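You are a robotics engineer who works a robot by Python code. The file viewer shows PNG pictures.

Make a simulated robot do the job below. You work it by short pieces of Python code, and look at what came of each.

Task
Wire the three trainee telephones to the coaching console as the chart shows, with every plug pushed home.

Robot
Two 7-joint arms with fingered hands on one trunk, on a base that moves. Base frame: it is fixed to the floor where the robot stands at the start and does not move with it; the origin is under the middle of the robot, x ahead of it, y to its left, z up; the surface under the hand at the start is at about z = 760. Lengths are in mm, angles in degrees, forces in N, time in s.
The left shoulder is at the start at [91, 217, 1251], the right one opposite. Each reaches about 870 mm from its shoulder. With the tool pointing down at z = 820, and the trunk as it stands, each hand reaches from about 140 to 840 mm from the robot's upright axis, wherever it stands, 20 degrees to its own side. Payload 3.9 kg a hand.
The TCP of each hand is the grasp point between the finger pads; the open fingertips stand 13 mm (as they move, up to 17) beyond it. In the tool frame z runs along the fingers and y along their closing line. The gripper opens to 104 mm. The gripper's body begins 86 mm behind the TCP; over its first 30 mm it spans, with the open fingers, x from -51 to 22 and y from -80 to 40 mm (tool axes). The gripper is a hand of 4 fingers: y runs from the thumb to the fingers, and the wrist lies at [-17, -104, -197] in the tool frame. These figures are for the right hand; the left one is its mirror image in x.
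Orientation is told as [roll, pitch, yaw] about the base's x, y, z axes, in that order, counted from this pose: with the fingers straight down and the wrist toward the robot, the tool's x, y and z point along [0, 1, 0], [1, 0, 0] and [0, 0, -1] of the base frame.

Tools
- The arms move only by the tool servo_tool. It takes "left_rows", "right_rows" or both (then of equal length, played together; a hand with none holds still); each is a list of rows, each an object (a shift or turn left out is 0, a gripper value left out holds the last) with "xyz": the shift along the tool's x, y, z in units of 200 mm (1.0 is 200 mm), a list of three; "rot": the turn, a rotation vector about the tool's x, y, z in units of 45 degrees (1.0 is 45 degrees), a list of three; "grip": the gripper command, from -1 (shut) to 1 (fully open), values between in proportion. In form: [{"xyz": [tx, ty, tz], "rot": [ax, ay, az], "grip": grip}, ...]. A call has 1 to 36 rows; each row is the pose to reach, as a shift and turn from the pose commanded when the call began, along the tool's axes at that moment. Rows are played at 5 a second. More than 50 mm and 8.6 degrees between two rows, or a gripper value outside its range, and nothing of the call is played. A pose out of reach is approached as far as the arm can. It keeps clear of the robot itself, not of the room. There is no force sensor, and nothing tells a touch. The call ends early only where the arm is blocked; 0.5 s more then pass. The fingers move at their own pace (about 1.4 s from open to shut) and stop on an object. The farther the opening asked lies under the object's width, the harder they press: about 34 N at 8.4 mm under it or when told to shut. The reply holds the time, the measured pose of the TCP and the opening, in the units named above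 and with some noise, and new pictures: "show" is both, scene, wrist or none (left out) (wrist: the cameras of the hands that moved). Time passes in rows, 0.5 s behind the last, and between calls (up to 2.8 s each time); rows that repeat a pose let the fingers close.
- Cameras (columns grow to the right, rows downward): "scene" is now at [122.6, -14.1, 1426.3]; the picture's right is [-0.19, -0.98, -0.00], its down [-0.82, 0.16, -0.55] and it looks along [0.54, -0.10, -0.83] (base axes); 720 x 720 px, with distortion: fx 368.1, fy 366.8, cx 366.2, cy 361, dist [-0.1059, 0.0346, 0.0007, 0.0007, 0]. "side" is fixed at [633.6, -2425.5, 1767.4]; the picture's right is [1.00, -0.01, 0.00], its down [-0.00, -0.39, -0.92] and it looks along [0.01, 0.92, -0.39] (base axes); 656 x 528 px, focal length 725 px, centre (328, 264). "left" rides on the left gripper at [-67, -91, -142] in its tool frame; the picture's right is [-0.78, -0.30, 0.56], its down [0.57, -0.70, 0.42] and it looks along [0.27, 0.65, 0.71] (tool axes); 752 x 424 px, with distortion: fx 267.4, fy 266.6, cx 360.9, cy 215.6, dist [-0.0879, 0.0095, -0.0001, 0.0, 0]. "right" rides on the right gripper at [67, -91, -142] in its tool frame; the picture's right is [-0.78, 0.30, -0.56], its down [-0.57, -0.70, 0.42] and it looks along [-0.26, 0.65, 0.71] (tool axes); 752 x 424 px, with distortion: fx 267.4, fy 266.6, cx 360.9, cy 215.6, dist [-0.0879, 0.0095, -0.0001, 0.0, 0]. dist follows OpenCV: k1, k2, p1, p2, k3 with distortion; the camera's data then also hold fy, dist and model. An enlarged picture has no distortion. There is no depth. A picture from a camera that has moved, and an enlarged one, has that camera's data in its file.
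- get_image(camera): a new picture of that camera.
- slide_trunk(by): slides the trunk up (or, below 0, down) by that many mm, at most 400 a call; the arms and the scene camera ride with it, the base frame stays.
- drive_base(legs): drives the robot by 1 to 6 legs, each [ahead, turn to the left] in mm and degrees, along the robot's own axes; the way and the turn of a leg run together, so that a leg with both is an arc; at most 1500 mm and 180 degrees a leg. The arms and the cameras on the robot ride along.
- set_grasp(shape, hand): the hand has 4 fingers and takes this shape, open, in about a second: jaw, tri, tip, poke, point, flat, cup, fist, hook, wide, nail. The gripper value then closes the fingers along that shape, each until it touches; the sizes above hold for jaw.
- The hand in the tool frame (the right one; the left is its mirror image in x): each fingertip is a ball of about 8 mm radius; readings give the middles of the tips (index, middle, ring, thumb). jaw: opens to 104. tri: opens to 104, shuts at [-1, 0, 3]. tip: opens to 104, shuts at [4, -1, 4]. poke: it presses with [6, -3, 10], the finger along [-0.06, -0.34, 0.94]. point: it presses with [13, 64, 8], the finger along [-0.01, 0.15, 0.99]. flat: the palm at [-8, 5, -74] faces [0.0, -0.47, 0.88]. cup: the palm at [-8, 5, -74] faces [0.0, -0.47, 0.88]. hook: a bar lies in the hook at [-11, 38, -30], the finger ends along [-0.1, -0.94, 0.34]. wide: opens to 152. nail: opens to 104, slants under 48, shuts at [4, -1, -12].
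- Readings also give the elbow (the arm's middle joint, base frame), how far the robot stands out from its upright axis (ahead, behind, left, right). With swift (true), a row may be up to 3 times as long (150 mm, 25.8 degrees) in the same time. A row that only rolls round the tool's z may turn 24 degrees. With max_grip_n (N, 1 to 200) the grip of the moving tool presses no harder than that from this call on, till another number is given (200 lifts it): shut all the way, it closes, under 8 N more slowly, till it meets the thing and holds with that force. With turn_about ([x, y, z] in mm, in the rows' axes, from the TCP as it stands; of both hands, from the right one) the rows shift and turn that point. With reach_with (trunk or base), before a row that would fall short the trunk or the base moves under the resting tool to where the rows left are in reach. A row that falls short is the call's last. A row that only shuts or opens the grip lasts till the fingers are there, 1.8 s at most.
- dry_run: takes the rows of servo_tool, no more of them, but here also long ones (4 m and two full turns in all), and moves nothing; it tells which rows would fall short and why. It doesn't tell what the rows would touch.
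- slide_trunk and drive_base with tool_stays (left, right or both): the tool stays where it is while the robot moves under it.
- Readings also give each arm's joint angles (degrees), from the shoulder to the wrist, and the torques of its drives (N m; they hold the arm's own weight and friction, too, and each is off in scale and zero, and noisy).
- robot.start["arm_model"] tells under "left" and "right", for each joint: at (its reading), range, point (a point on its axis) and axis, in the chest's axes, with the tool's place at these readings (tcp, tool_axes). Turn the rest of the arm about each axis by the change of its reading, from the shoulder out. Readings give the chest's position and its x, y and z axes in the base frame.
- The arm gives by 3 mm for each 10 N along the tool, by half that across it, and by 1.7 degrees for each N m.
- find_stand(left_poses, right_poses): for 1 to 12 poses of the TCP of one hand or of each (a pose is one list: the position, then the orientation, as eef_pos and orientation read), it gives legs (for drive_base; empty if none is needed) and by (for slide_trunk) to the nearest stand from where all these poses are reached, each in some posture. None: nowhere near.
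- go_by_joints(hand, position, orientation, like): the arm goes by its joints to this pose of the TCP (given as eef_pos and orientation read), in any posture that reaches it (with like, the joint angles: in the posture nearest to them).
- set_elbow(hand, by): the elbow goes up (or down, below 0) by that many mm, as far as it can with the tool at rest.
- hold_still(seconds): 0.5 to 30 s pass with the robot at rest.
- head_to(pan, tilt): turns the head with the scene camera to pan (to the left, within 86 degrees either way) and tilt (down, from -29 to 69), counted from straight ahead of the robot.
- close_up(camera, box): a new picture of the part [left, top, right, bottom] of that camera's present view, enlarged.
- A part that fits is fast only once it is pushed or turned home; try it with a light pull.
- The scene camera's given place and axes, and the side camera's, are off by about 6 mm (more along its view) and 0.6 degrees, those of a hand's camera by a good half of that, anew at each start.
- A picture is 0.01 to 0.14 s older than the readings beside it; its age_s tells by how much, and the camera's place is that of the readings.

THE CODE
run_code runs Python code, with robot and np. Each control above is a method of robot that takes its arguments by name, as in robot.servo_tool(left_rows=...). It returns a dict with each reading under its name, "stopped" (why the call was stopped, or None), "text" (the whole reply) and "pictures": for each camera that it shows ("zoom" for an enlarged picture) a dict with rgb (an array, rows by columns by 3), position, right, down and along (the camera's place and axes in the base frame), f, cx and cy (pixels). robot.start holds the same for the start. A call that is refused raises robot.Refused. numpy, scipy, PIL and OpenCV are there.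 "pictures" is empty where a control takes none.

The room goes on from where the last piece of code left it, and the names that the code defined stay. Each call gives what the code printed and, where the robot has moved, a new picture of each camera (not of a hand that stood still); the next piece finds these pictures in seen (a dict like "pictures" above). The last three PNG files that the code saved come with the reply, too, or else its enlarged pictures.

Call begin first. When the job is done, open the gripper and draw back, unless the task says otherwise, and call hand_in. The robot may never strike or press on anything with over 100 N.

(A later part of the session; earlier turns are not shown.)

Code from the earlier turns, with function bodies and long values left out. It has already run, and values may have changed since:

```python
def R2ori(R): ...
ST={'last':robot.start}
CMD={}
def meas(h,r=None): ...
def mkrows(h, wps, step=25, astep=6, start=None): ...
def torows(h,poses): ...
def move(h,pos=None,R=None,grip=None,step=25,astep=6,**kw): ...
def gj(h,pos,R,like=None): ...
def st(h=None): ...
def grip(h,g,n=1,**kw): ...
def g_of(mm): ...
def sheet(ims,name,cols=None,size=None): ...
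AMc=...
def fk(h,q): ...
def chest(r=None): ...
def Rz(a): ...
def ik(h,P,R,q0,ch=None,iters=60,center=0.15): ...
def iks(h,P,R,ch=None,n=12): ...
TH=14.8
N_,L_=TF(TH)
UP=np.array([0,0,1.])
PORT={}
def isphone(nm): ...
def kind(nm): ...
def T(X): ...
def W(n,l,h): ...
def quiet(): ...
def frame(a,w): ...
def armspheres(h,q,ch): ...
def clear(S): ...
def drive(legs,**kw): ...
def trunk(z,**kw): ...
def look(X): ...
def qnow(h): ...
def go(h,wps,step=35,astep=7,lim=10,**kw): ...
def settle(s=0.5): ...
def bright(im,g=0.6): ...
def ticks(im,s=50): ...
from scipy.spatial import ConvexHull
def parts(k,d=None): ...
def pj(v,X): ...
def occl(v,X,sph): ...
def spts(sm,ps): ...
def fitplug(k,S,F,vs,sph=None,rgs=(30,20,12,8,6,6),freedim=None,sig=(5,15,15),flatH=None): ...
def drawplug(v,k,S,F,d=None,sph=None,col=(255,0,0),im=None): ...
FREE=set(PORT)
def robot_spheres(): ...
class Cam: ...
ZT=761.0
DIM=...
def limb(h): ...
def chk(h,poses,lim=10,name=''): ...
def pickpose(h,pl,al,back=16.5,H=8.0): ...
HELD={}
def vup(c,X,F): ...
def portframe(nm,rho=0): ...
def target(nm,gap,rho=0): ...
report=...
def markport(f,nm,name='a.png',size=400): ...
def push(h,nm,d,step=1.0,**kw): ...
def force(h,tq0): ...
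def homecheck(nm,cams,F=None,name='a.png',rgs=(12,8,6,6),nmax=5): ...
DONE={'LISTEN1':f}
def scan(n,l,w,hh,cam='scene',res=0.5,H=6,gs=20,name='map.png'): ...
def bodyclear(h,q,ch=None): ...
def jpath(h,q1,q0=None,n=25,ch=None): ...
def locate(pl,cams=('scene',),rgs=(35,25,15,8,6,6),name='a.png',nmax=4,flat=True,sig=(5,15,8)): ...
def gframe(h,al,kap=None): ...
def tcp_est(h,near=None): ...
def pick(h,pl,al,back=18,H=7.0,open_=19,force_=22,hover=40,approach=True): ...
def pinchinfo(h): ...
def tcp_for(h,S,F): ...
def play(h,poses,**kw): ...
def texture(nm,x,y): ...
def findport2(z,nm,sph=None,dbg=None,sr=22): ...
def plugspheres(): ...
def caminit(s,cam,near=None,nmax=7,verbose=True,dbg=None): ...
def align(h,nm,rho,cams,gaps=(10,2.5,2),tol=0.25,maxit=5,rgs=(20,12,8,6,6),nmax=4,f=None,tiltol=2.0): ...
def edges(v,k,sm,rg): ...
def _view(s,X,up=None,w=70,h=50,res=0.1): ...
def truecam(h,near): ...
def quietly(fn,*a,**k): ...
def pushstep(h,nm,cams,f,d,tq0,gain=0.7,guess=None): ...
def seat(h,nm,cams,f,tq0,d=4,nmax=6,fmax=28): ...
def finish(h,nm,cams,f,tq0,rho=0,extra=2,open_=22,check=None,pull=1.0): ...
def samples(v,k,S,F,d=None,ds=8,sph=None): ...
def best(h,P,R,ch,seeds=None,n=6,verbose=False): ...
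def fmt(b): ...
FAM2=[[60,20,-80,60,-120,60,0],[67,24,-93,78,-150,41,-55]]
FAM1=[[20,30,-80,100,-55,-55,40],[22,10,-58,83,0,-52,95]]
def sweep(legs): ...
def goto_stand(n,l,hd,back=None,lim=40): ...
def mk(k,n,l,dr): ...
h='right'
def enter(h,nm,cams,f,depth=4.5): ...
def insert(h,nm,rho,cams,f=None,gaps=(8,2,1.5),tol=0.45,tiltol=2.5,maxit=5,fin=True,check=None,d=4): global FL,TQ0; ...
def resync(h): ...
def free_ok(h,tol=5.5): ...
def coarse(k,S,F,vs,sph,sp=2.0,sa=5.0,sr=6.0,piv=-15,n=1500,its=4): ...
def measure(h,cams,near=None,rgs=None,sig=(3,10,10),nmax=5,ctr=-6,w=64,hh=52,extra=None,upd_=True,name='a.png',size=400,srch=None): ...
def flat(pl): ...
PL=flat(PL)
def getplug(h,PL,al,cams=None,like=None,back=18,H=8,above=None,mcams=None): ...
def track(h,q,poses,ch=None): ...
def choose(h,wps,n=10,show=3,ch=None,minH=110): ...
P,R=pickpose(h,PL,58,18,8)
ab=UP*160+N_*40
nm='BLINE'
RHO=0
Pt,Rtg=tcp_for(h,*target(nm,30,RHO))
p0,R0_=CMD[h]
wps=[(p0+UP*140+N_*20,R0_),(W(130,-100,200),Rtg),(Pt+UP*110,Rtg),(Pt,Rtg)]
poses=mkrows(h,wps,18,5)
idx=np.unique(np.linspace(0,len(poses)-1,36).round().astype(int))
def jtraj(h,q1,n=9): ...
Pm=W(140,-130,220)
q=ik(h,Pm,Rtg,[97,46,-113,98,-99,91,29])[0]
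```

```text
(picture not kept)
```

```python
def jmorph(h,q1,n=8,arch=30,ch=None):
    ch=ch or chest(); c,C=ch; q0=qnow(h); P0=fk(h,q0)[0]; P1=fk(h,q1)[0]; out=[]; lo,hi=AMc[h]['rng'][:,0]+4,AMc[h]['rng'][:,1]-4; Wt=np.array([1,1,1,1,.05,.05,.02]); dq=np.zeros(7)
    for t in np.linspace(0,1,n+1)[1:]:
        ql=q0+(q1-q0)*t; P=P0+(P1-P0)*t+UP*arch*np.sin(np.pi*t); q=np.clip(ql+dq*(t<1),lo,hi)
        for it in range(40):
            p,Q,pts,axs=fk(h,q); J=np.cross(axs,p-pts).T/300*Wt; Jp=J.T@np.linalg.inv(J@J.T+1e-4*np.eye(3))
            d=Wt*(Jp@((P-p)/300)+(np.eye(7)-Jp@J)@np.radians(ql-q)*0.3*(it<30)); q=np.clip(q+np.degrees(d*min(1,0.3/max(abs(d).max(),1e-9))),lo,hi)
        dq=q-ql; out.append(q if t<1 else np.array(q1,float))
    return out
def morphcheck(h,qs,verbose=True):
    c,C=chest(); w=np.full(4,1e9); qp=qnow(h)
    for q in qs:
        x=jpath(h,q,qp,4); w=np.minimum(w,x); qp=q
        if verbose: p,Q,_,_=fk(h,q); print(q.round(),T(C@p+c).round(),(R2ori(C@Q)-[0,0,TH]).round(),x)
    return w
def morph(h,q1,n=None,arch=30,minH=110,verbose=False):
    n=n or int(np.ceil(np.abs(q1-qnow(h)).max()/24)); qs=jmorph(h,q1,n,arch); w=morphcheck(h,qs,verbose); print('morph',n,'env,other,body,H',w)
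    if w[0]<25 or w[1]<25 or w[2]<10 or w[3]<minH: print('  not done'); return None
    for q in qs:
        c,C=chest(); p,Q,_,_=fk(h,q); r=gj(h,C@p+c,C@Q,like=q)
        if np.abs(qnow(h)-q).max()>25: print('  posture differs',qnow(h),q.round()); return None
    return r
qs=jmorph(h,q,8); print(morphcheck(h,qs))
```

```text
[-29.  27.  -6. 134. -14. -57.  81.] [ 121. -213.  204.] [ 29. -12. -35.] [106. 314. 112. 174.]
[-35.  31.  -7. 132. -28. -36.  73.] [ 124. -201.  218.] [ 17. -30. -14.] [121. 314. 112. 197.]
[-37.  34.  -4. 127. -41. -15.  65.] [ 127. -189.  228.] [ -8. -42.  19.] [142. 314. 120. 201.]
[-36.  38.   2. 121. -54.   6.  56.] [ 129. -178.  234.] [-40. -36.  60.] [157. 314. 147. 196.]
[-31.  55.   7. 116. -67.  28.  48.] [ 132. -166.  236.] [-57.  -6.  96.] [155. 314. 182. 196.]
[ 66.  99. -85. 115. -80.  50.  40.] [ 135. -154.  233.] [ -19.   44. -192.] [155. 311. 226. 188.]
[  86.   84. -100.  111.  -93.   71.   32.] [ 137. -142.  228.] [  13.   36. -144.] [151. 309. 261. 206.]
[  95.   61. -111.  106. -106.   92.   24.] [ 140. -130.  220.] [  33.    8. -110.] [132. 308. 239. 208.]
[106. 308. 112. 174.]
at 406 s; pictures: none, as the robot has not moved
```

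```python
def putpose(h,n,l,dr,H=None):
    k=HELD[h]['k']; return tcp_for(h,W(n,l,DIM[k][1]/2 if H is None else H),frame(Rz(dr)@N_,UP))
for n,l,dr in[(125,-240,30),(125,-240,15),(125,-250,0)]:
    P,R=putpose(h,n,l,dr); qe,m,cl,bc=track(h,qnow(h),mkrows(h,[(P+UP*100,R),(P,R)],30,8)); print(n,l,dr,qe.round(),round(m),round(cl),round(bc))
    Pp,Rp=pickpose(h,mk('LINE',n,l,dr),58); q=ik(h,Pp,Rp,[60,60,-90,90,-120,70,-20])
    print('   II',q[0].round(),round(q[1],1),round(q[2]),track(h,q[0],mkrows(h,[(Pp+UP*160,Rp),(Pt+UP*130,Rtg),(Pt+N_*50,Rtg)],30,8,start=(Pp,Rp))))
```

```text
125 -240 30 [-23.   7.  -7. 102. -35. -60. 126.] 13 62 51
   II [  48.   75.  -97.  107. -160.   63.    4.] 0.0 4 (array([  64.71,   10.38,  -81.51,   37.91, -134.15,   92.43,    7.08]), np.float64(3.4209369589136855), np.float64(22.640910305521004), np.float64(156.16631581200554))
125 -240 15 [-19.   4.  -9.  98. -40. -72. 139.] 12 59 38
   II [  56.   68. -104.  103. -148.   70.   16.] 0.0 16 (array([  67.82,    9.97,  -89.72,   36.78, -125.45,   89.98,    8.48]), np.float64(7.942274180010045), np.float64(22.960230872648168), np.float64(159.39769977304516))
125 -250 0 [-13.   0.  -7.  93. -43. -82. 149.] 12 59 28
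   II [  58.   64. -105.   97. -136.   74.   23.] 0.0 28 (array([  69.02,    9.71,  -93.01,   36.38, -121.97,   88.98,    8.95]), np.float64(9.823498590997602), np.float64(23.06743879562937), np.float64(160.41891177926036))
at 406 s; pictures: none, as the robot has not moved
```

```python
def putdown(h,n,l,dr,via=(),open_=24,lift=130):
    P,R=putpose(h,n,l,dr); P=P+UP*max(0.3,(ZT+9.5)-(P+R@gframe(h,60)[0])[2])
    r=go(h,list(via)+[(P+UP*60,R),(P+UP*12,R)],step=18,astep=6,lim=6)
    if r is None or r.get('bad'): return None
    move(h,P,R,step=3); settle(); k=HELD[h]['k']; grip(h,g_of(open_+DIM[k][2]-12),3); HELD[h]=None
    move(h,P+UP*30,R,step=8); go(h,[(P+UP*lift,R)]); settle(); return mk(k,n,l,dr)
PL=putdown(h,125,-245,8,lift=170)
if PL:
    PL=locate(PL,('scene','right'),flat=False); st(h)
```

```text
plug at [ 127.6 -241.9   -2.3] dir 13.7 pitch -5.2 roll -34.2 [(149, 0.5)]
right [721.9, -358.7, 941.7] [33.1, 8.1, -87.5] gap 24.2 q [-11.9, 11.6, -11.3, 123.2, -33.6, -104.2, 131.3] elb [331.3, -465.4, 988.8]
t 415.3 base [164.9, -242.7, 30.2] chest [164.1, -243.8, 1270.3] head [-20.7, 63.4]
at 415 s; pictures: scene, right, side, a.png
```

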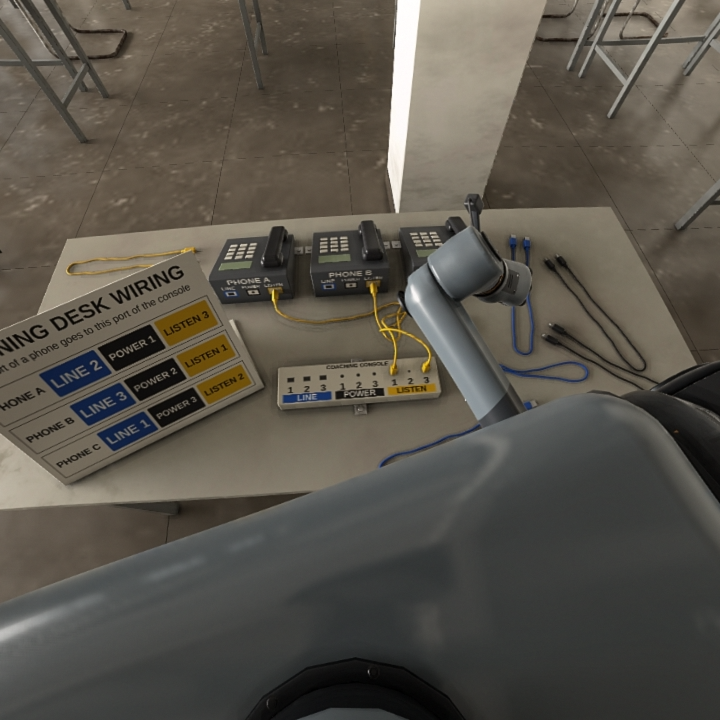

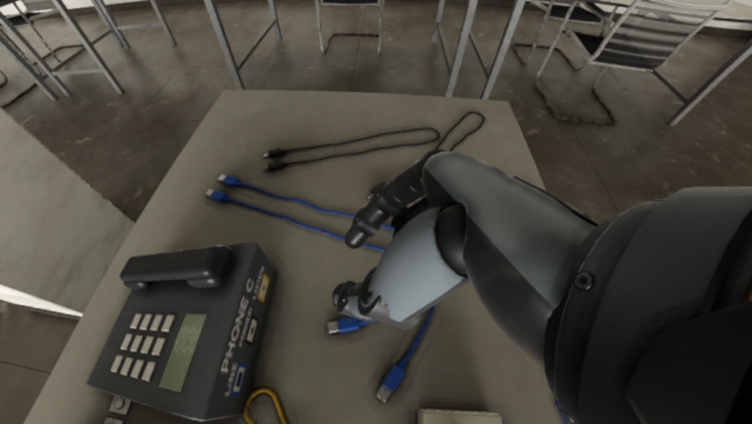

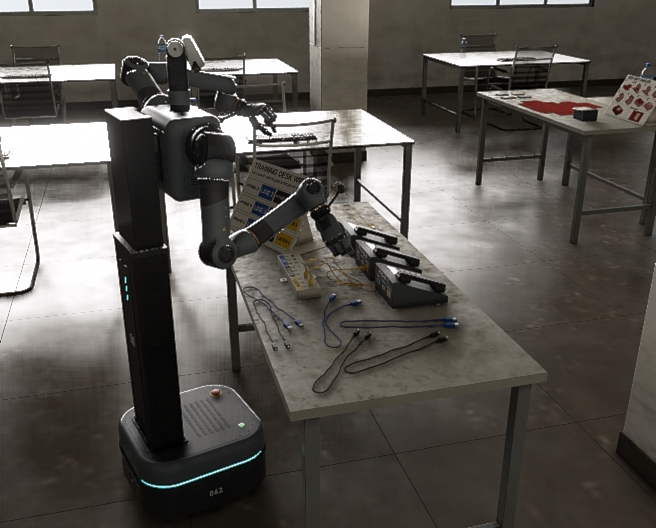

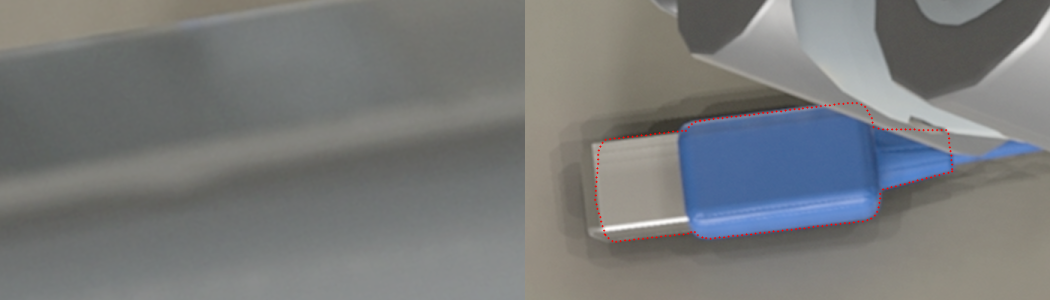

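```python
PL=mk('LINE',125,-243,13)
P,R=pickpose(h,PL,58); Pu=P+UP*210-L_*60-N_*10
q=ik(h,Pu,R,[75,75,-105,115,-125,85,25])[0]; print(q,jpath(h,q))
r=morph(h,q); st(h)
if r is not None:
    trunk(1240,tool_stays='left'); print(sweep([[35,0]])); drive([[35,0]]); look(W(130,-80,0)); st()
    c1=Cam('scene',PL['S'],4); c2=Cam('right',PL['S'],4); c3=Cam('side',PL['S'],4)
    vs=[c.view(PL['S']-PL['F'][:,0]*6,vup(c,PL['S'],PL['F']) if c is not c3 else UP,56,30,0.07) for c in(c1,c2,c3)]
    sheet([ticks(drawplug(v,'LINE',PL['S'],PL['F'])) if False else ticks(bright(v['rgb'])) for v in vs],'a.png',cols=2)
```

```text
[  54.94  110.52  -79.93  131.19 -130.58   73.69   -8.61] [130. 220.  70. 148.]
morph 8 env,other,body,H [134. 312.  70. 148.]
right [729.7, -419.8, 979.2] [30.8, 9.6, -77.4] gap 24.2 q [36.8, 110.6, -61.4, 130.9, -129.6, 73.0, -8.4] elb [499.6, -622.7, 1359.5]
t 426.9 base [164.9, -242.7, 30.2] chest [163.3, -243.4, 1270.8] head [-20.7, 63.4]
(np.float64(115.3553982989865), 'C')
stand [-377.   17.] 15.3 z 1241.3
left [481.8, 260.0, 1185.3] [20.2, -36.2, -41.7] gap 22.8 q [46.2, 123.3, -49.1, 116.6, -164.0, -42.9, -106.5] elb [4.3, 212.9, 1385.0]
right [761.1, -403.3, 947.8] [30.6, 9.3, -77.5] gap 24.2 q [31.4, 110.0, -55.9, 130.4, -129.6, 73.6, -8.6] elb [530.8, -604.2, 1328.9]
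t 430.6 base [193.5, -229.0, 30.4] chest [192.8, -226.6, 1241.3] head [-32.8, 58.3]
scene located on ['CPOWER', 'CLISTEN', 'CLINE', 'BLISTEN'] [-0.   0.1  0.3] maxres 0.05
right located on ['CPOWER', 'CLISTEN'] [ 0.1  1.5 -0.6] maxres 0.01
side located on ['CPOWER', 'CLISTEN', 'CLINE', 'BPOWER'] [-0.3 -0.2  0.2] maxres 0.06
at 431 s; pictures: scene, right, left, side, a.png
```

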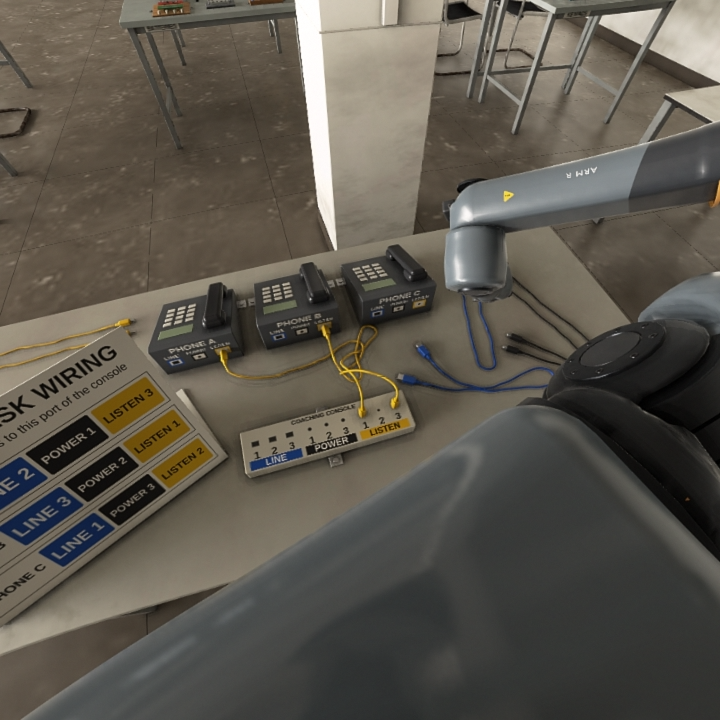

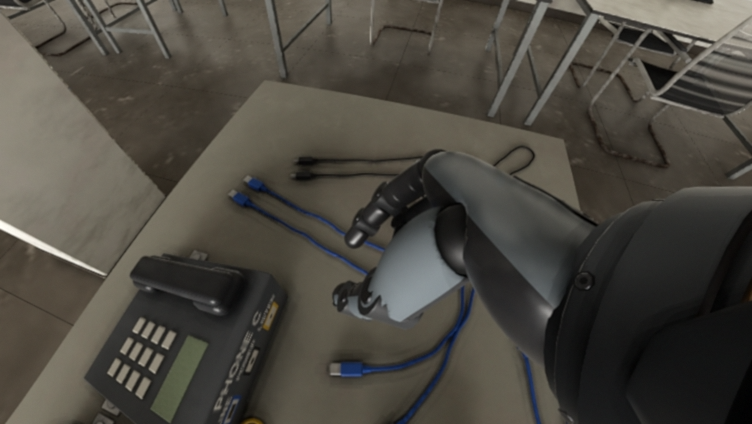

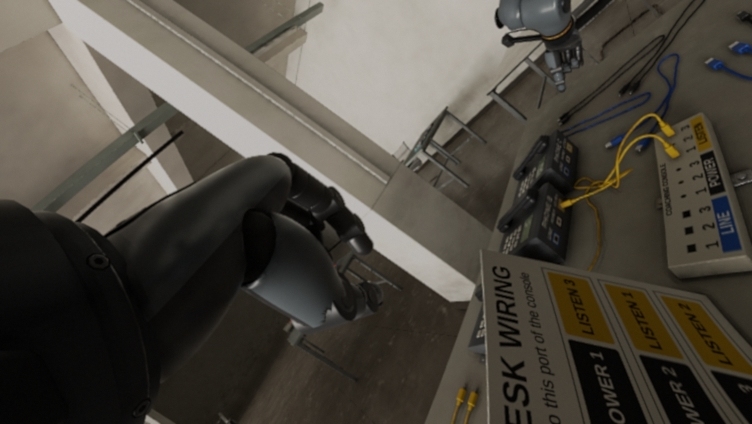

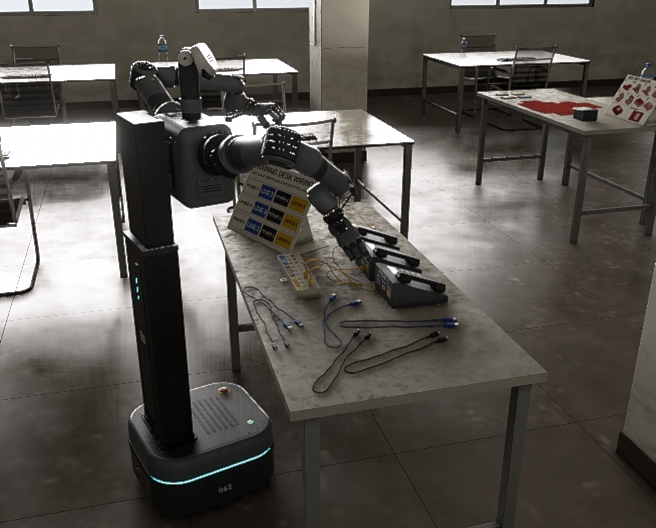

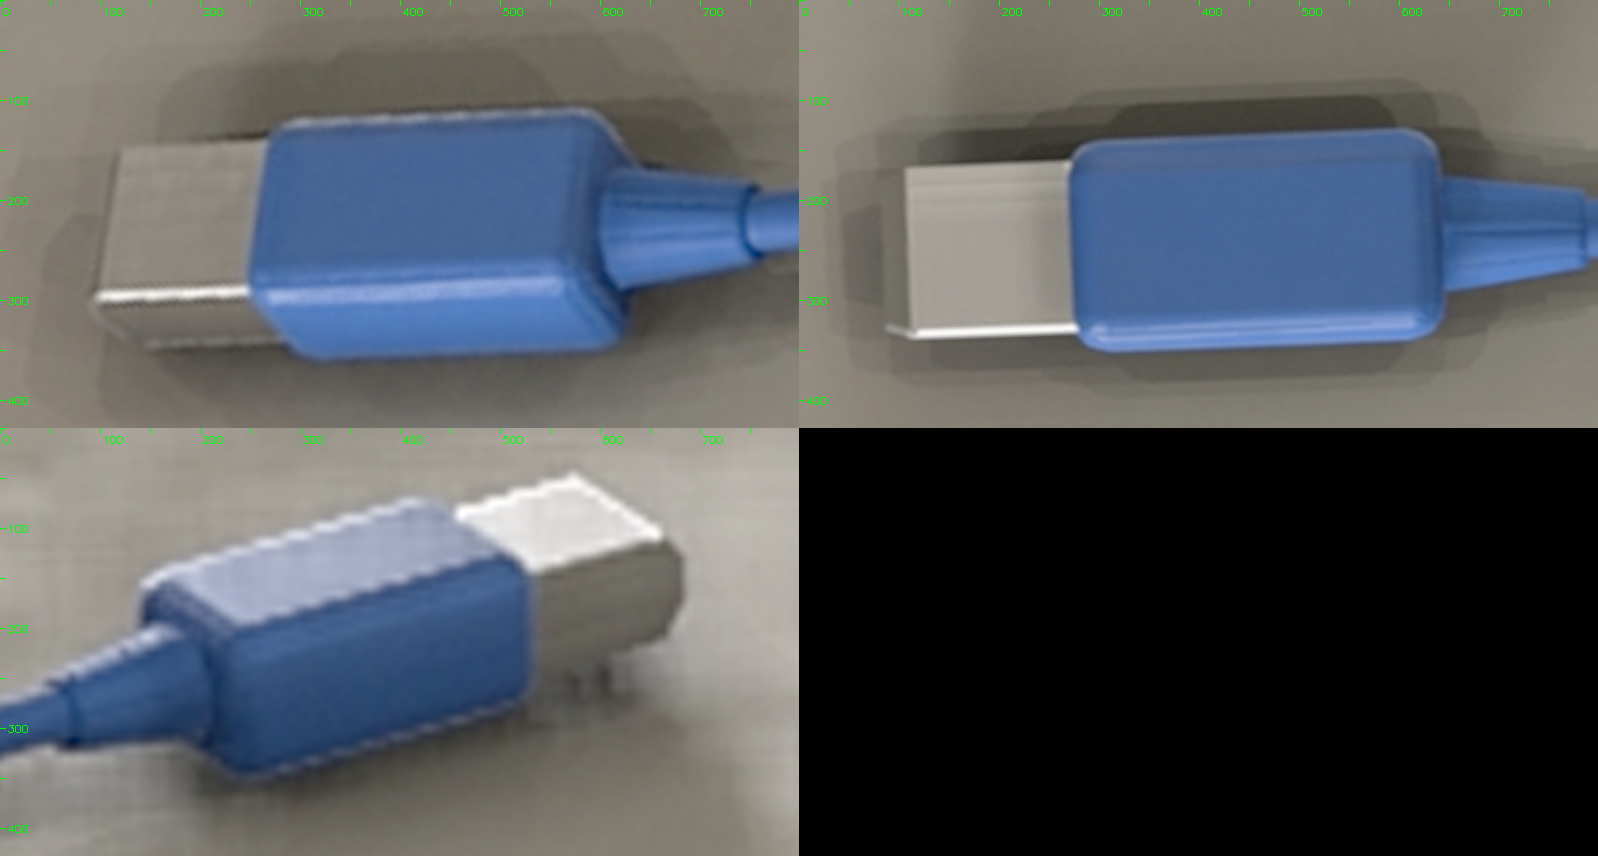

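```python
_parts=parts
def parts(k,d=None):
    ps=_parts(k,d); d=DIM[k] if d is None else d
    if k=='LINE': ps[1]=np.concatenate([[[x,s*(d[5]/2-c),t*(d[6]/2-c)] for s in(1,-1) for t in(1,-1)] for x,c in((0,0),(d[4]-1.5,0),(d[4],1.0))])
    return ps
def samples(v,k,S,F,d=None,ds=8,sph=None):
    ps=parts(k,d); uv=[pj(v,p@F.T+S) for p in ps]; hs=[ConvexHull(u) for u in uv]; out=[]; behind=(v['position']-S)@F[:,0]<8; Lp=(DIM[k] if d is None else d)[4]
    for i,(p,u,hh) in enumerate(zip(ps,uv,hs)):
        vs=hh.vertices; acc=0
        for a,b in zip(vs,np.roll(vs,-1)):
            e=u[b]-u[a]; Ln=np.linalg.norm(e)
            while acc<Ln:
                t=acc/Ln; x=u[a]+e*t; acc+=ds
                if any(j!=i and not(i==0 and j==1 and behind) and (hs[j].equations@np.r_[x,1]).max()<2 for j in range(3)): continue
                px=p[a,0]*(1-t)+p[b,0]*t
                if k=='LINE' and i==1 and px>Lp-1.8 and v.get('cam')!='side': continue
                if i==2 and px<-DIM[k][0]-DIM[k][7]+0.7: continue
                out.append((i,a,b,t,x[0],x[1],e[1]/Ln,-e[0]/Ln))
            acc-=Ln
    out=np.array(out); H,Wd=v['rgb'].shape[:2]
    out=out[(out[:,4]>12)&(out[:,4]<Wd-12)&(out[:,5]>12)&(out[:,5]<H-12)]
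    X=spts(out,ps)@F.T+S; m=~occl(v,X,sph)
    if '_mask' in v: m&=v['_mask'](X,out)
    o=out[m]
    if v.get('cam')=='side' and k=='LISTEN' and len(o):
        up=np.array([v['right'][2],v['down'][2]]); o=o[~((o[:,0]!=1)&(o[:,6:8]@up>0.6))]
    return o
DIM['LINE']=np.array([26,11.3,15,2.3,13.1,8.0,11.7,10,4.2,2.8])
vs=[c.view(PL['S']-PL['F'][:,0]*10,vup(c,PL['S'],PL['F']) if c is not c3 else UP,60,32) for c in(c1,c2,c3)]
S1,F1,_=coarse('LINE',PL['S'],PL['F'],vs,None,2,3,3)
f=fitplug('LINE',S1,F1,vs,None,rgs=(10,8,6,6,5),freedim=[0,1,2,3,5,6]); print(T(f['S']),f['F'][2],f['d'],f['rms'])
sheet([drawplug(v,'LINE',f['S'],f['F'],f['d']) for v in vs],'a.png',cols=3)
```

```text
[ 127.03 -239.98    6.17] [-0.01  1.   -0.01] [25.59 11.4  14.6   2.4  13.1   7.9  11.83 10.    4.2   2.8 ] [(132, 0.4), (138, 0.2), (145, 0.3)]
at 431 s; pictures: a.png
```

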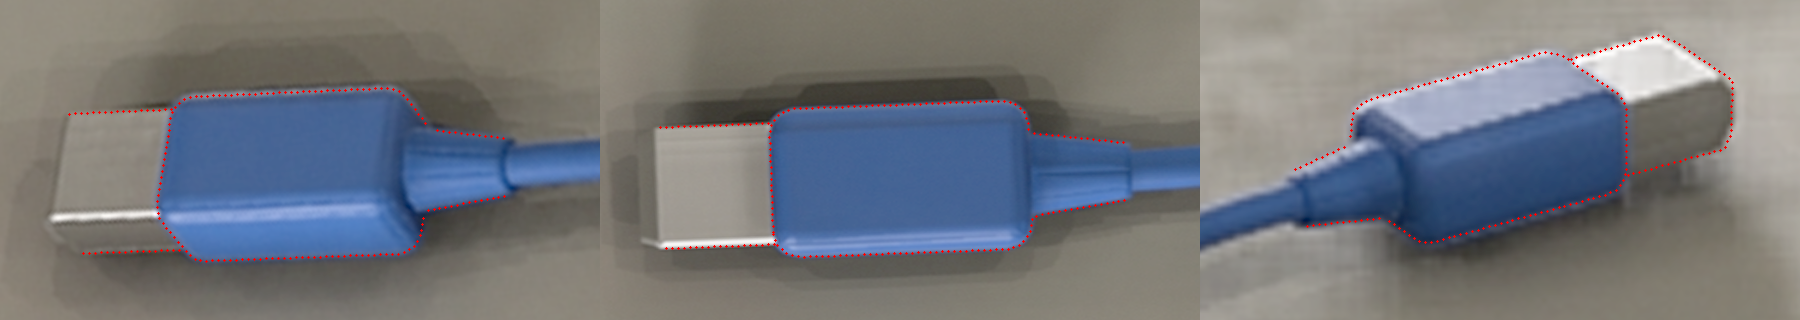

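```python
DIM['LINE']=np.array([25.8,11.7,14.8,2.4,13.1,7.95,11.75,10,4.2,2.8])
def locate(pl,cams=('scene',),rgs=(25,),name='a.png',nmax=4,flat=True,sig=None):
    X=pl['S']-pl['F'][:,0]*11; sph=robot_spheres(); cs=[Cam(c,X,nmax,verbose=False) for c in cams]
    vs=[c.view(X,vup(c,X,pl['F']),70,40) for c in cs]; big=max(rgs)/25
    S1,F1,_=coarse(pl['k'],pl['S'],pl['F'],vs,sph,1.8*big,4*big,2)
    if flat: S1=S1.copy(); o=vs[0]['position']; S1=o+(S1-o)*(ZT+6-o[2])/(S1[2]-o[2]) if len(vs)==1 else S1; F1=frame([*F1[:2,0],0],UP)
    f=fitplug(pl['k'],S1,F1,vs,sph,rgs=(10,8,6,5),flatH=6 if flat else None,sig=(2,3,1.5)); F=f['F']
    print('plug at',T(f['S']).round(1),'dir %.1f'%np.degrees(np.arctan2(F[:,0]@L_,F[:,0]@N_)),'pitch %.1f roll %.1f'%(np.degrees(np.arcsin(F[2,0])),np.degrees(np.arcsin(F[2,2]))),f['rms'])
    f['ims']=[drawplug(v,pl['k'],f['S'],F,sph=sph) for v in vs]
    if name: sheet(f['ims'],name,size=300)
    return f
PL=dict(k='LINE',S=f['S'],F=f['F']); P,R=pickpose(h,PL,60)
if go(h,[(P+UP*90,R)]) and pick(h,PL,60,H=7,back=17.5):
    f=measure(h,('right','side','scene'),rgs=(25,),nmax=3,name='b.png',size=300); resync(h); pinchinfo(h); st(h)
```

```text
tcp error [-0.8 -0.7 -1.3]
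at table: off [-1.3 -1.1  3.6] [[8.6, 17.6, 4.6], [-0.2, -20.1, 3.1]]
closed: off [1.1 1.  3.5] [[7.9, 10.2, 3.8], [-2.8, -12.3, 2.0]] 7.1
lifted [[8.0, 10.8, 4.4], [-0.9, -13.0, 3.1]] 7.8
right located on ['CPOWER', 'CLISTEN', 'CLINE'] [ 1.1  0.6 -0.6] maxres 0.05
side located on ['CPOWER', 'CLISTEN', 'CLINE'] [-0.1  0.  -0. ] maxres 0.04
scene located on ['CLINE', 'BLISTEN', 'BPOWER'] [-0.   0.1 -0. ] maxres 0.07
shift in plug axes [-0.02 -1.48 -0.84] turn [-1.4  4.   0.6] [(95, 0.9), (87, 0.4)]
pinch in plug frame [-17.7   3.5  -1.2] alpha 60.2 u [0.37 0.93 0.02]
right [726.2, -356.7, 800.1] [28.7, 9.0, -75.6] gap 7.8 q [24.6, 81.0, -63.2, 118.6, -152.0, 81.2, -1.4] elb [576.3, -580.5, 1190.1]
t 441.2 base [193.5, -229.0, 30.4] chest [193.6, -227.0, 1243.3] head [-32.8, 58.3]
at 441 s; pictures: scene, right, side, b.png
```

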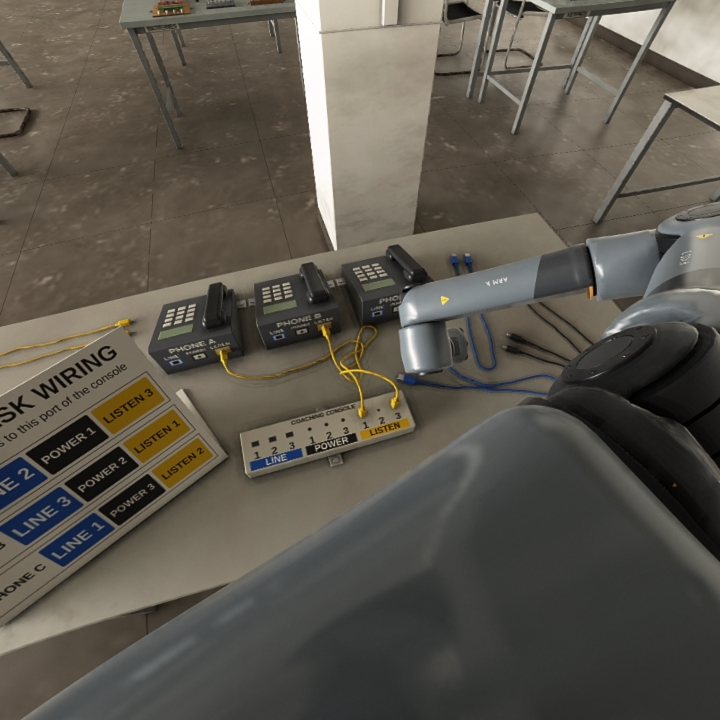

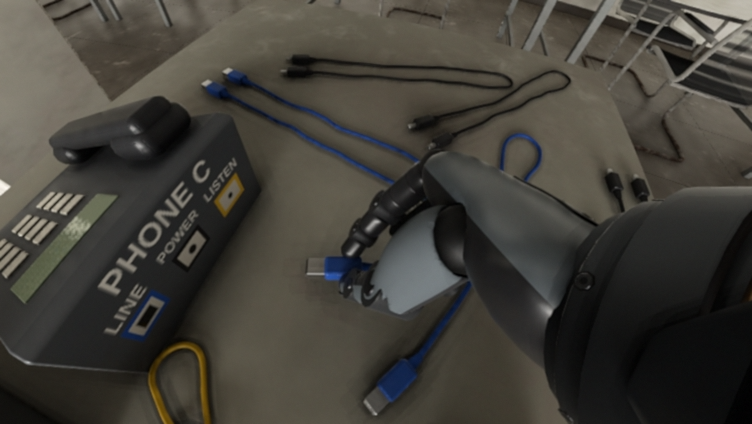

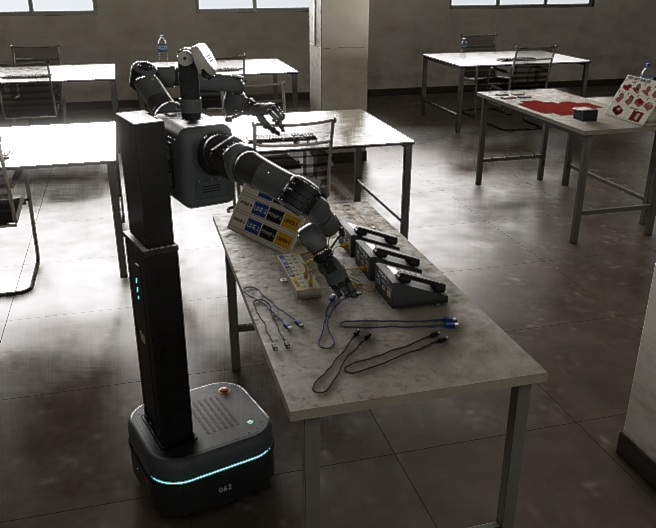

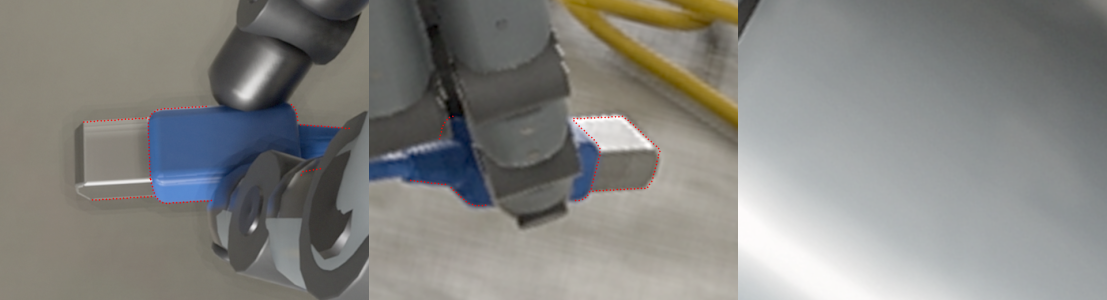

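```python
nm='BLINE'; RHO=0
Pt,Rtg=tcp_for(h,*target(nm,25,RHO)); p0,R0_=CMD[h]
r=go(h,[(p0+UP*60+N_*30,R0_),(W(165,-190,170),Rtg),(W(165,-10,170),Rtg),(Pt+UP*50,Rtg),(Pt,Rtg)],step=18,astep=5); settle(); st(h); print(ST['last'][h+'_fingertips'][::3])
if r is not None:
    f=measure(h,('right','side'),near=PORT[nm],ctr=0,nmax=4,rgs=(30,),sig=(3,10,10),size=330); report(f,nm); resync(h); pinchinfo(h); print(clear(limb(h))[2])
```

```text
right [702.1, -55.4, 803.6] [28.3, 9.9, -94.8] gap 7.5 q [71.3, 24.2, -94.4, 68.5, -115.9, 94.2, 21.7] elb [635.7, -263.4, 1166.9]
t 448.5 base [193.5, -229.0, 30.4] chest [192.7, -226.7, 1243.3] head [-32.8, 58.3]
[[8.0, 10.8, 4.4], [-0.1, -12.9, 3.3]]
right located on ['BLINE', 'BPOWER', 'CLINE', 'CPOWER', 'CLISTEN'] [-1.   0.6  0.1] maxres 0.06
side located on ['BLINE', 'BPOWER', 'APOWER', 'CLINE'] [-0.   0.1 -0. ] maxres 0.09
shift in plug axes [-0.36  0.6  -0.51] turn [-0.2 -0.7  0.6] [(88, 0.8), (98, 0.5)]
BLINE tip depth -25.36  lateral 0.74 -0.35  tilt 0.6 0.7 roll -0.2  shoulder gap 38.46
pinch in plug frame [-17.5   3.   -1.2] alpha 60.8 u [0.37 0.93 0.01]
{'table': np.float64(42.692393176087876), 'console': np.float64(65.73013562756667), 'chart': np.float64(46.13713969547099), 'A': np.float64(74.23742592966886), 'B': np.float64(50.572524758665224), 'C': np.float64(161.8650158981917)}
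at 449 s; pictures: scene, right, side, a.png
```

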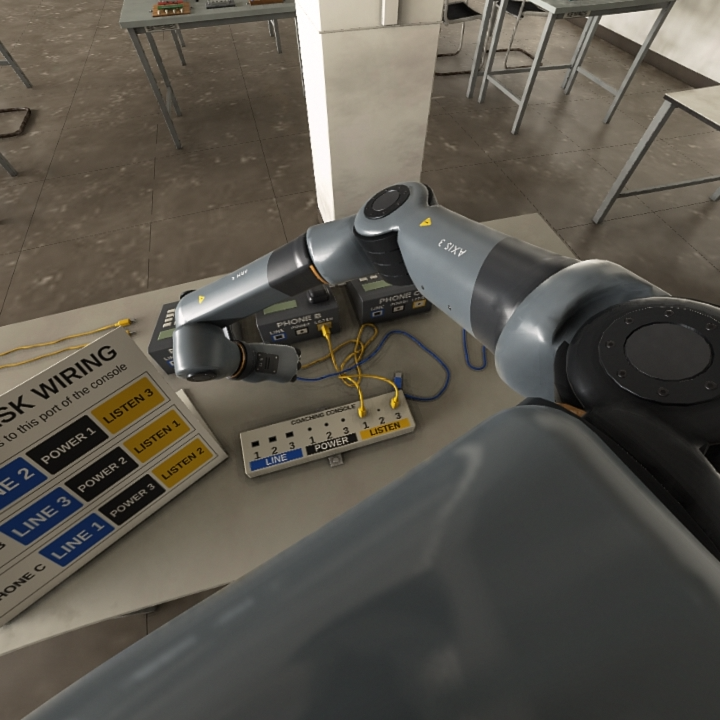

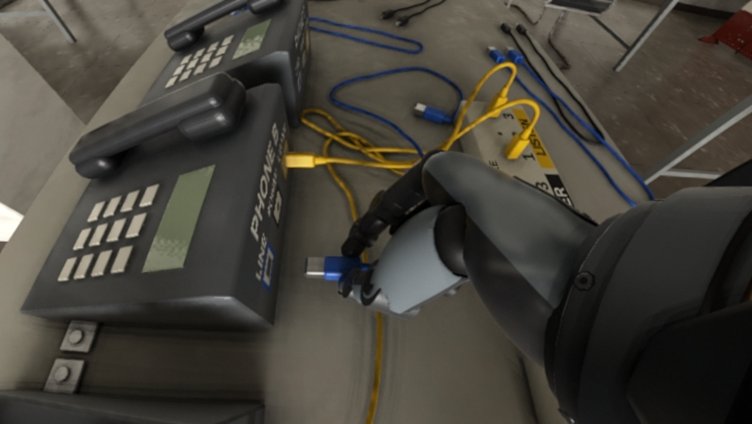

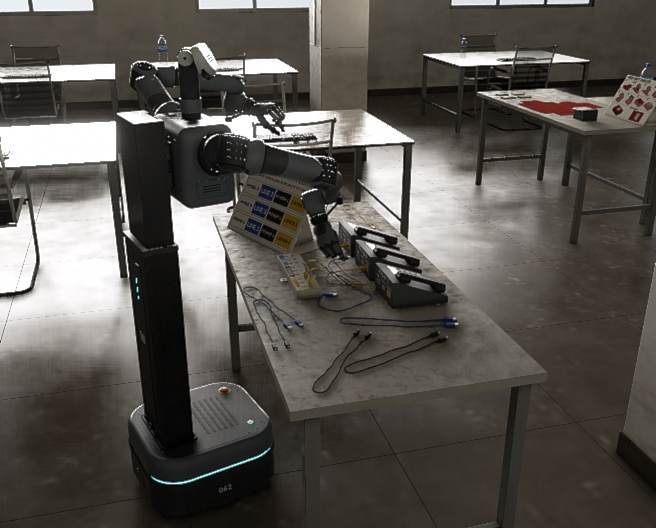

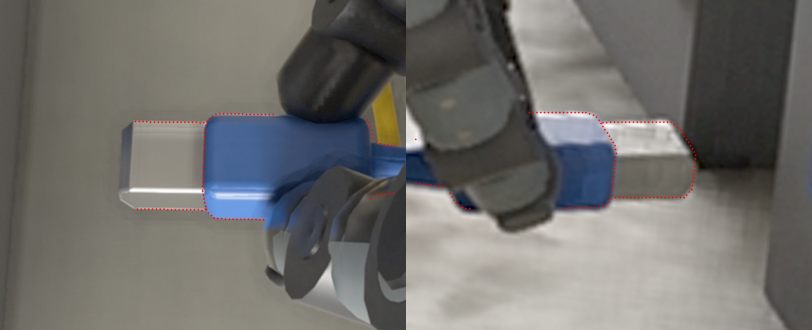

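```python
g=insert(h,nm,RHO,('right','side'),fin=False,tiltol=2.0)
if FL: markport(FL,nm)
```

```text
[5, 4] [1.12 0.04 1.06] turn [-0.2 -0.3  0.7] [(76, 0.7), (97, 0.1)] | BLINE tip depth -6.88  lateral 0.20 1.12  tilt 0.7 0.3 roll -0.2  shoulder gap 19.98
[5, 4] [-0.77 -0.37  0.11] turn [ 2.1  0.1 -0.6] [(72, 0.4), (90, 0.4)] | BLINE tip depth -2.77  lateral -0.52 0.09  tilt 0.1 0.2 roll 1.9  shoulder gap 15.87
[4, 4] [ 0.21 -0.39 -0.07] turn [-2.   0.2  0.9] [(74, 0.7), (92, 0.3)] | BLINE tip depth -1.29  lateral -0.18 -0.13  tilt 1.0 -0.0 roll -0.2  shoulder gap 14.39
enter F [ 2.  -0.  -1.6] | BLINE tip depth 3.13  lateral -0.34 -0.05  tilt -1.8 -2.3 roll -2.1  shoulder gap 9.95 | lag 1.4 tcp off [-0.4  1.5  2.5] tips [[8.0, 10.8, 4.4], [-1.9, -11.9, 2.0]] 6.9 [(79, 0.8), (77, 0.4)]
push 4.0 lat [-0.6 -0.7] F [ 4.3 -0.9 -2.3] | BLINE tip depth 6.22  lateral -0.47 -0.16  tilt -1.5 -1.2 roll -2.9  shoulder gap 6.87 | lag 2.3 tcp off [-0.5  0.6  1.7] tips [[8.0, 10.8, 4.4], [-1.7, -10.9, 1.8]] 7.0 [(69, 0.7), (64, 0.3)]
push 4.0 lat [-0.4 -0.3] F [ 8.3 -1.8 -2.7] | BLINE tip depth 7.36  lateral -0.10 -0.07  tilt -0.1 -0.8 roll -2.3  shoulder gap 5.74 | lag 5.1 tcp off [-2.8  1.2  1.4] tips [[8.0, 10.8, 4.4], [-0.8, -11.0, 2.7]] 7.1 [(55, 0.6), (59, 0.3)]
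push 4.0 lat [-0.  -0.2] F [11.3 -2.3 -2.5] | BLINE tip depth 8.44  lateral -0.32 -0.10  tilt -1.3 -0.8 roll -2.9  shoulder gap 4.65 | lag 8.1 tcp off [-7.3  1.3  1.1] tips [[8.0, 10.8, 4.4], [-0.8, -11.0, 2.7]] 7.1 [(54, 0.4), (60, 0.5)]
push 4.0 lat [-0.3 -0.2] F [12.8 -2.5 -3.2] | BLINE tip depth 13.79  lateral -0.25 0.07  tilt -0.5 0.3 roll -2.9  shoulder gap -0.69 | lag 6.7 tcp off [-6.   1.6  0.8] tips [[8.0, 10.8, 4.4], [-0.8, -11.0, 2.7]] 7.1 [(36, 0.2), (36, 0.3)]
at 464 s; pictures: scene, right, side, a.png
```

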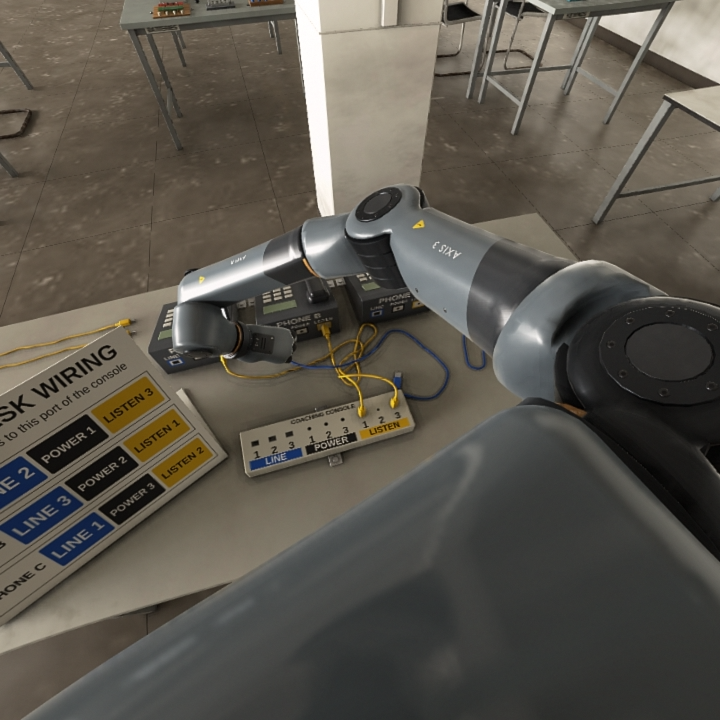

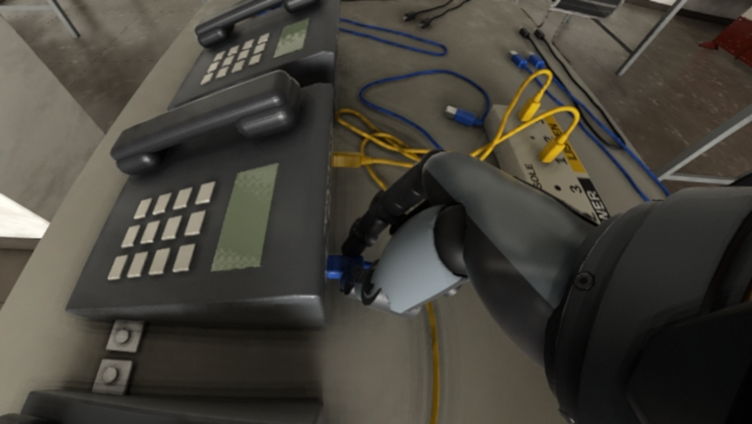

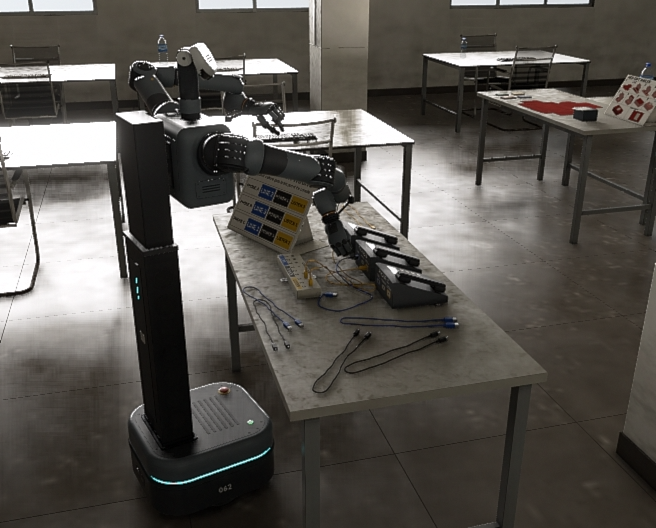

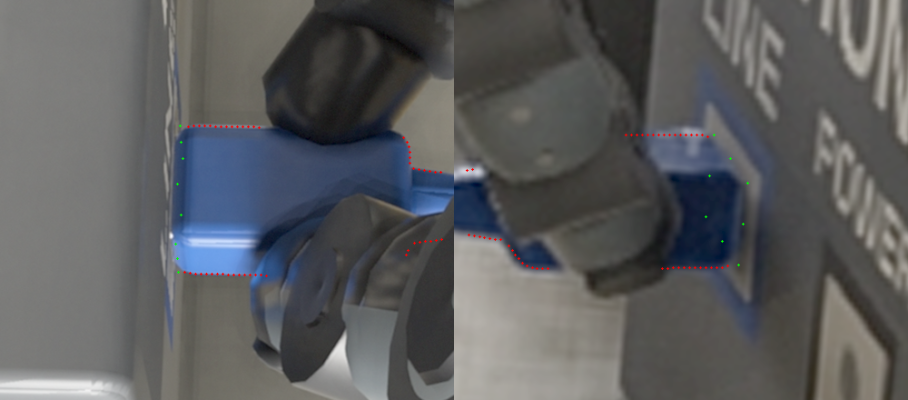

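```python
def finish(h,nm,cams,f,tq0,rho=0,extra=2,open_=22,check=None,pull=1.0):
    F0=portframe(nm,rho); a,w=F0[:,0],F0[:,1]
    push(h,nm,extra); settle(); F1=a@force(h,tq0); off=-(meas(h)[0]-CMD[h][0])@a
    push(h,nm,-(max(off,0)+1+pull),step=1.5); settle(); F2=a@force(h,tq0)
    for i in range(2):
        if F2>-1.5: push(h,nm,-1.5); settle(); F2=a@force(h,tq0)
    print('pressed %.1f N, pulled %.1f N'%(F1,F2))
    push(h,nm,pull+0.5); grip(h,g_of(open_+DIM[kind(nm)][2]-12),3); HELD[h]=None; FREE.discard(nm)
    p,R=CMD[h]
    if isphone(nm): move(h,p+w*25-a*6,R,step=6); go(h,[(p+w*40+UP*50-a*30,R)],step=15,lim=4)
    else: move(h,p+w*25+UP*12,R,step=6); go(h,[(p+w*55+UP*55,R)],step=15,lim=4)
    settle(); DONE[nm]=None
    g=homecheck(nm,check or cams,F=frame(a,f['F'][:,1])); DONE[nm]=dict(S=g['S'],F=g['F']); return g
g=finish(h,nm,('right','side'),FL,TQ0,RHO); sheet(g['ims'],'a.png',size=260)
p,R=CMD[h]; go(h,[(p+UP*80-L_*60,R),(W(150,-380,260),R)]); settle(); im=scan(90,-100,440,280,res=0.45)
```

```text
pressed 15.2 N, pulled -1.8 N
BLINE tip depth 13.04  lateral -0.46 -0.20  tilt -0.4 0.4 roll -2.6  shoulder gap 0.06
[(92, 0.1), (88, 0.4)]
at 478 s; pictures: scene, right, side, a.png, map.png
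```

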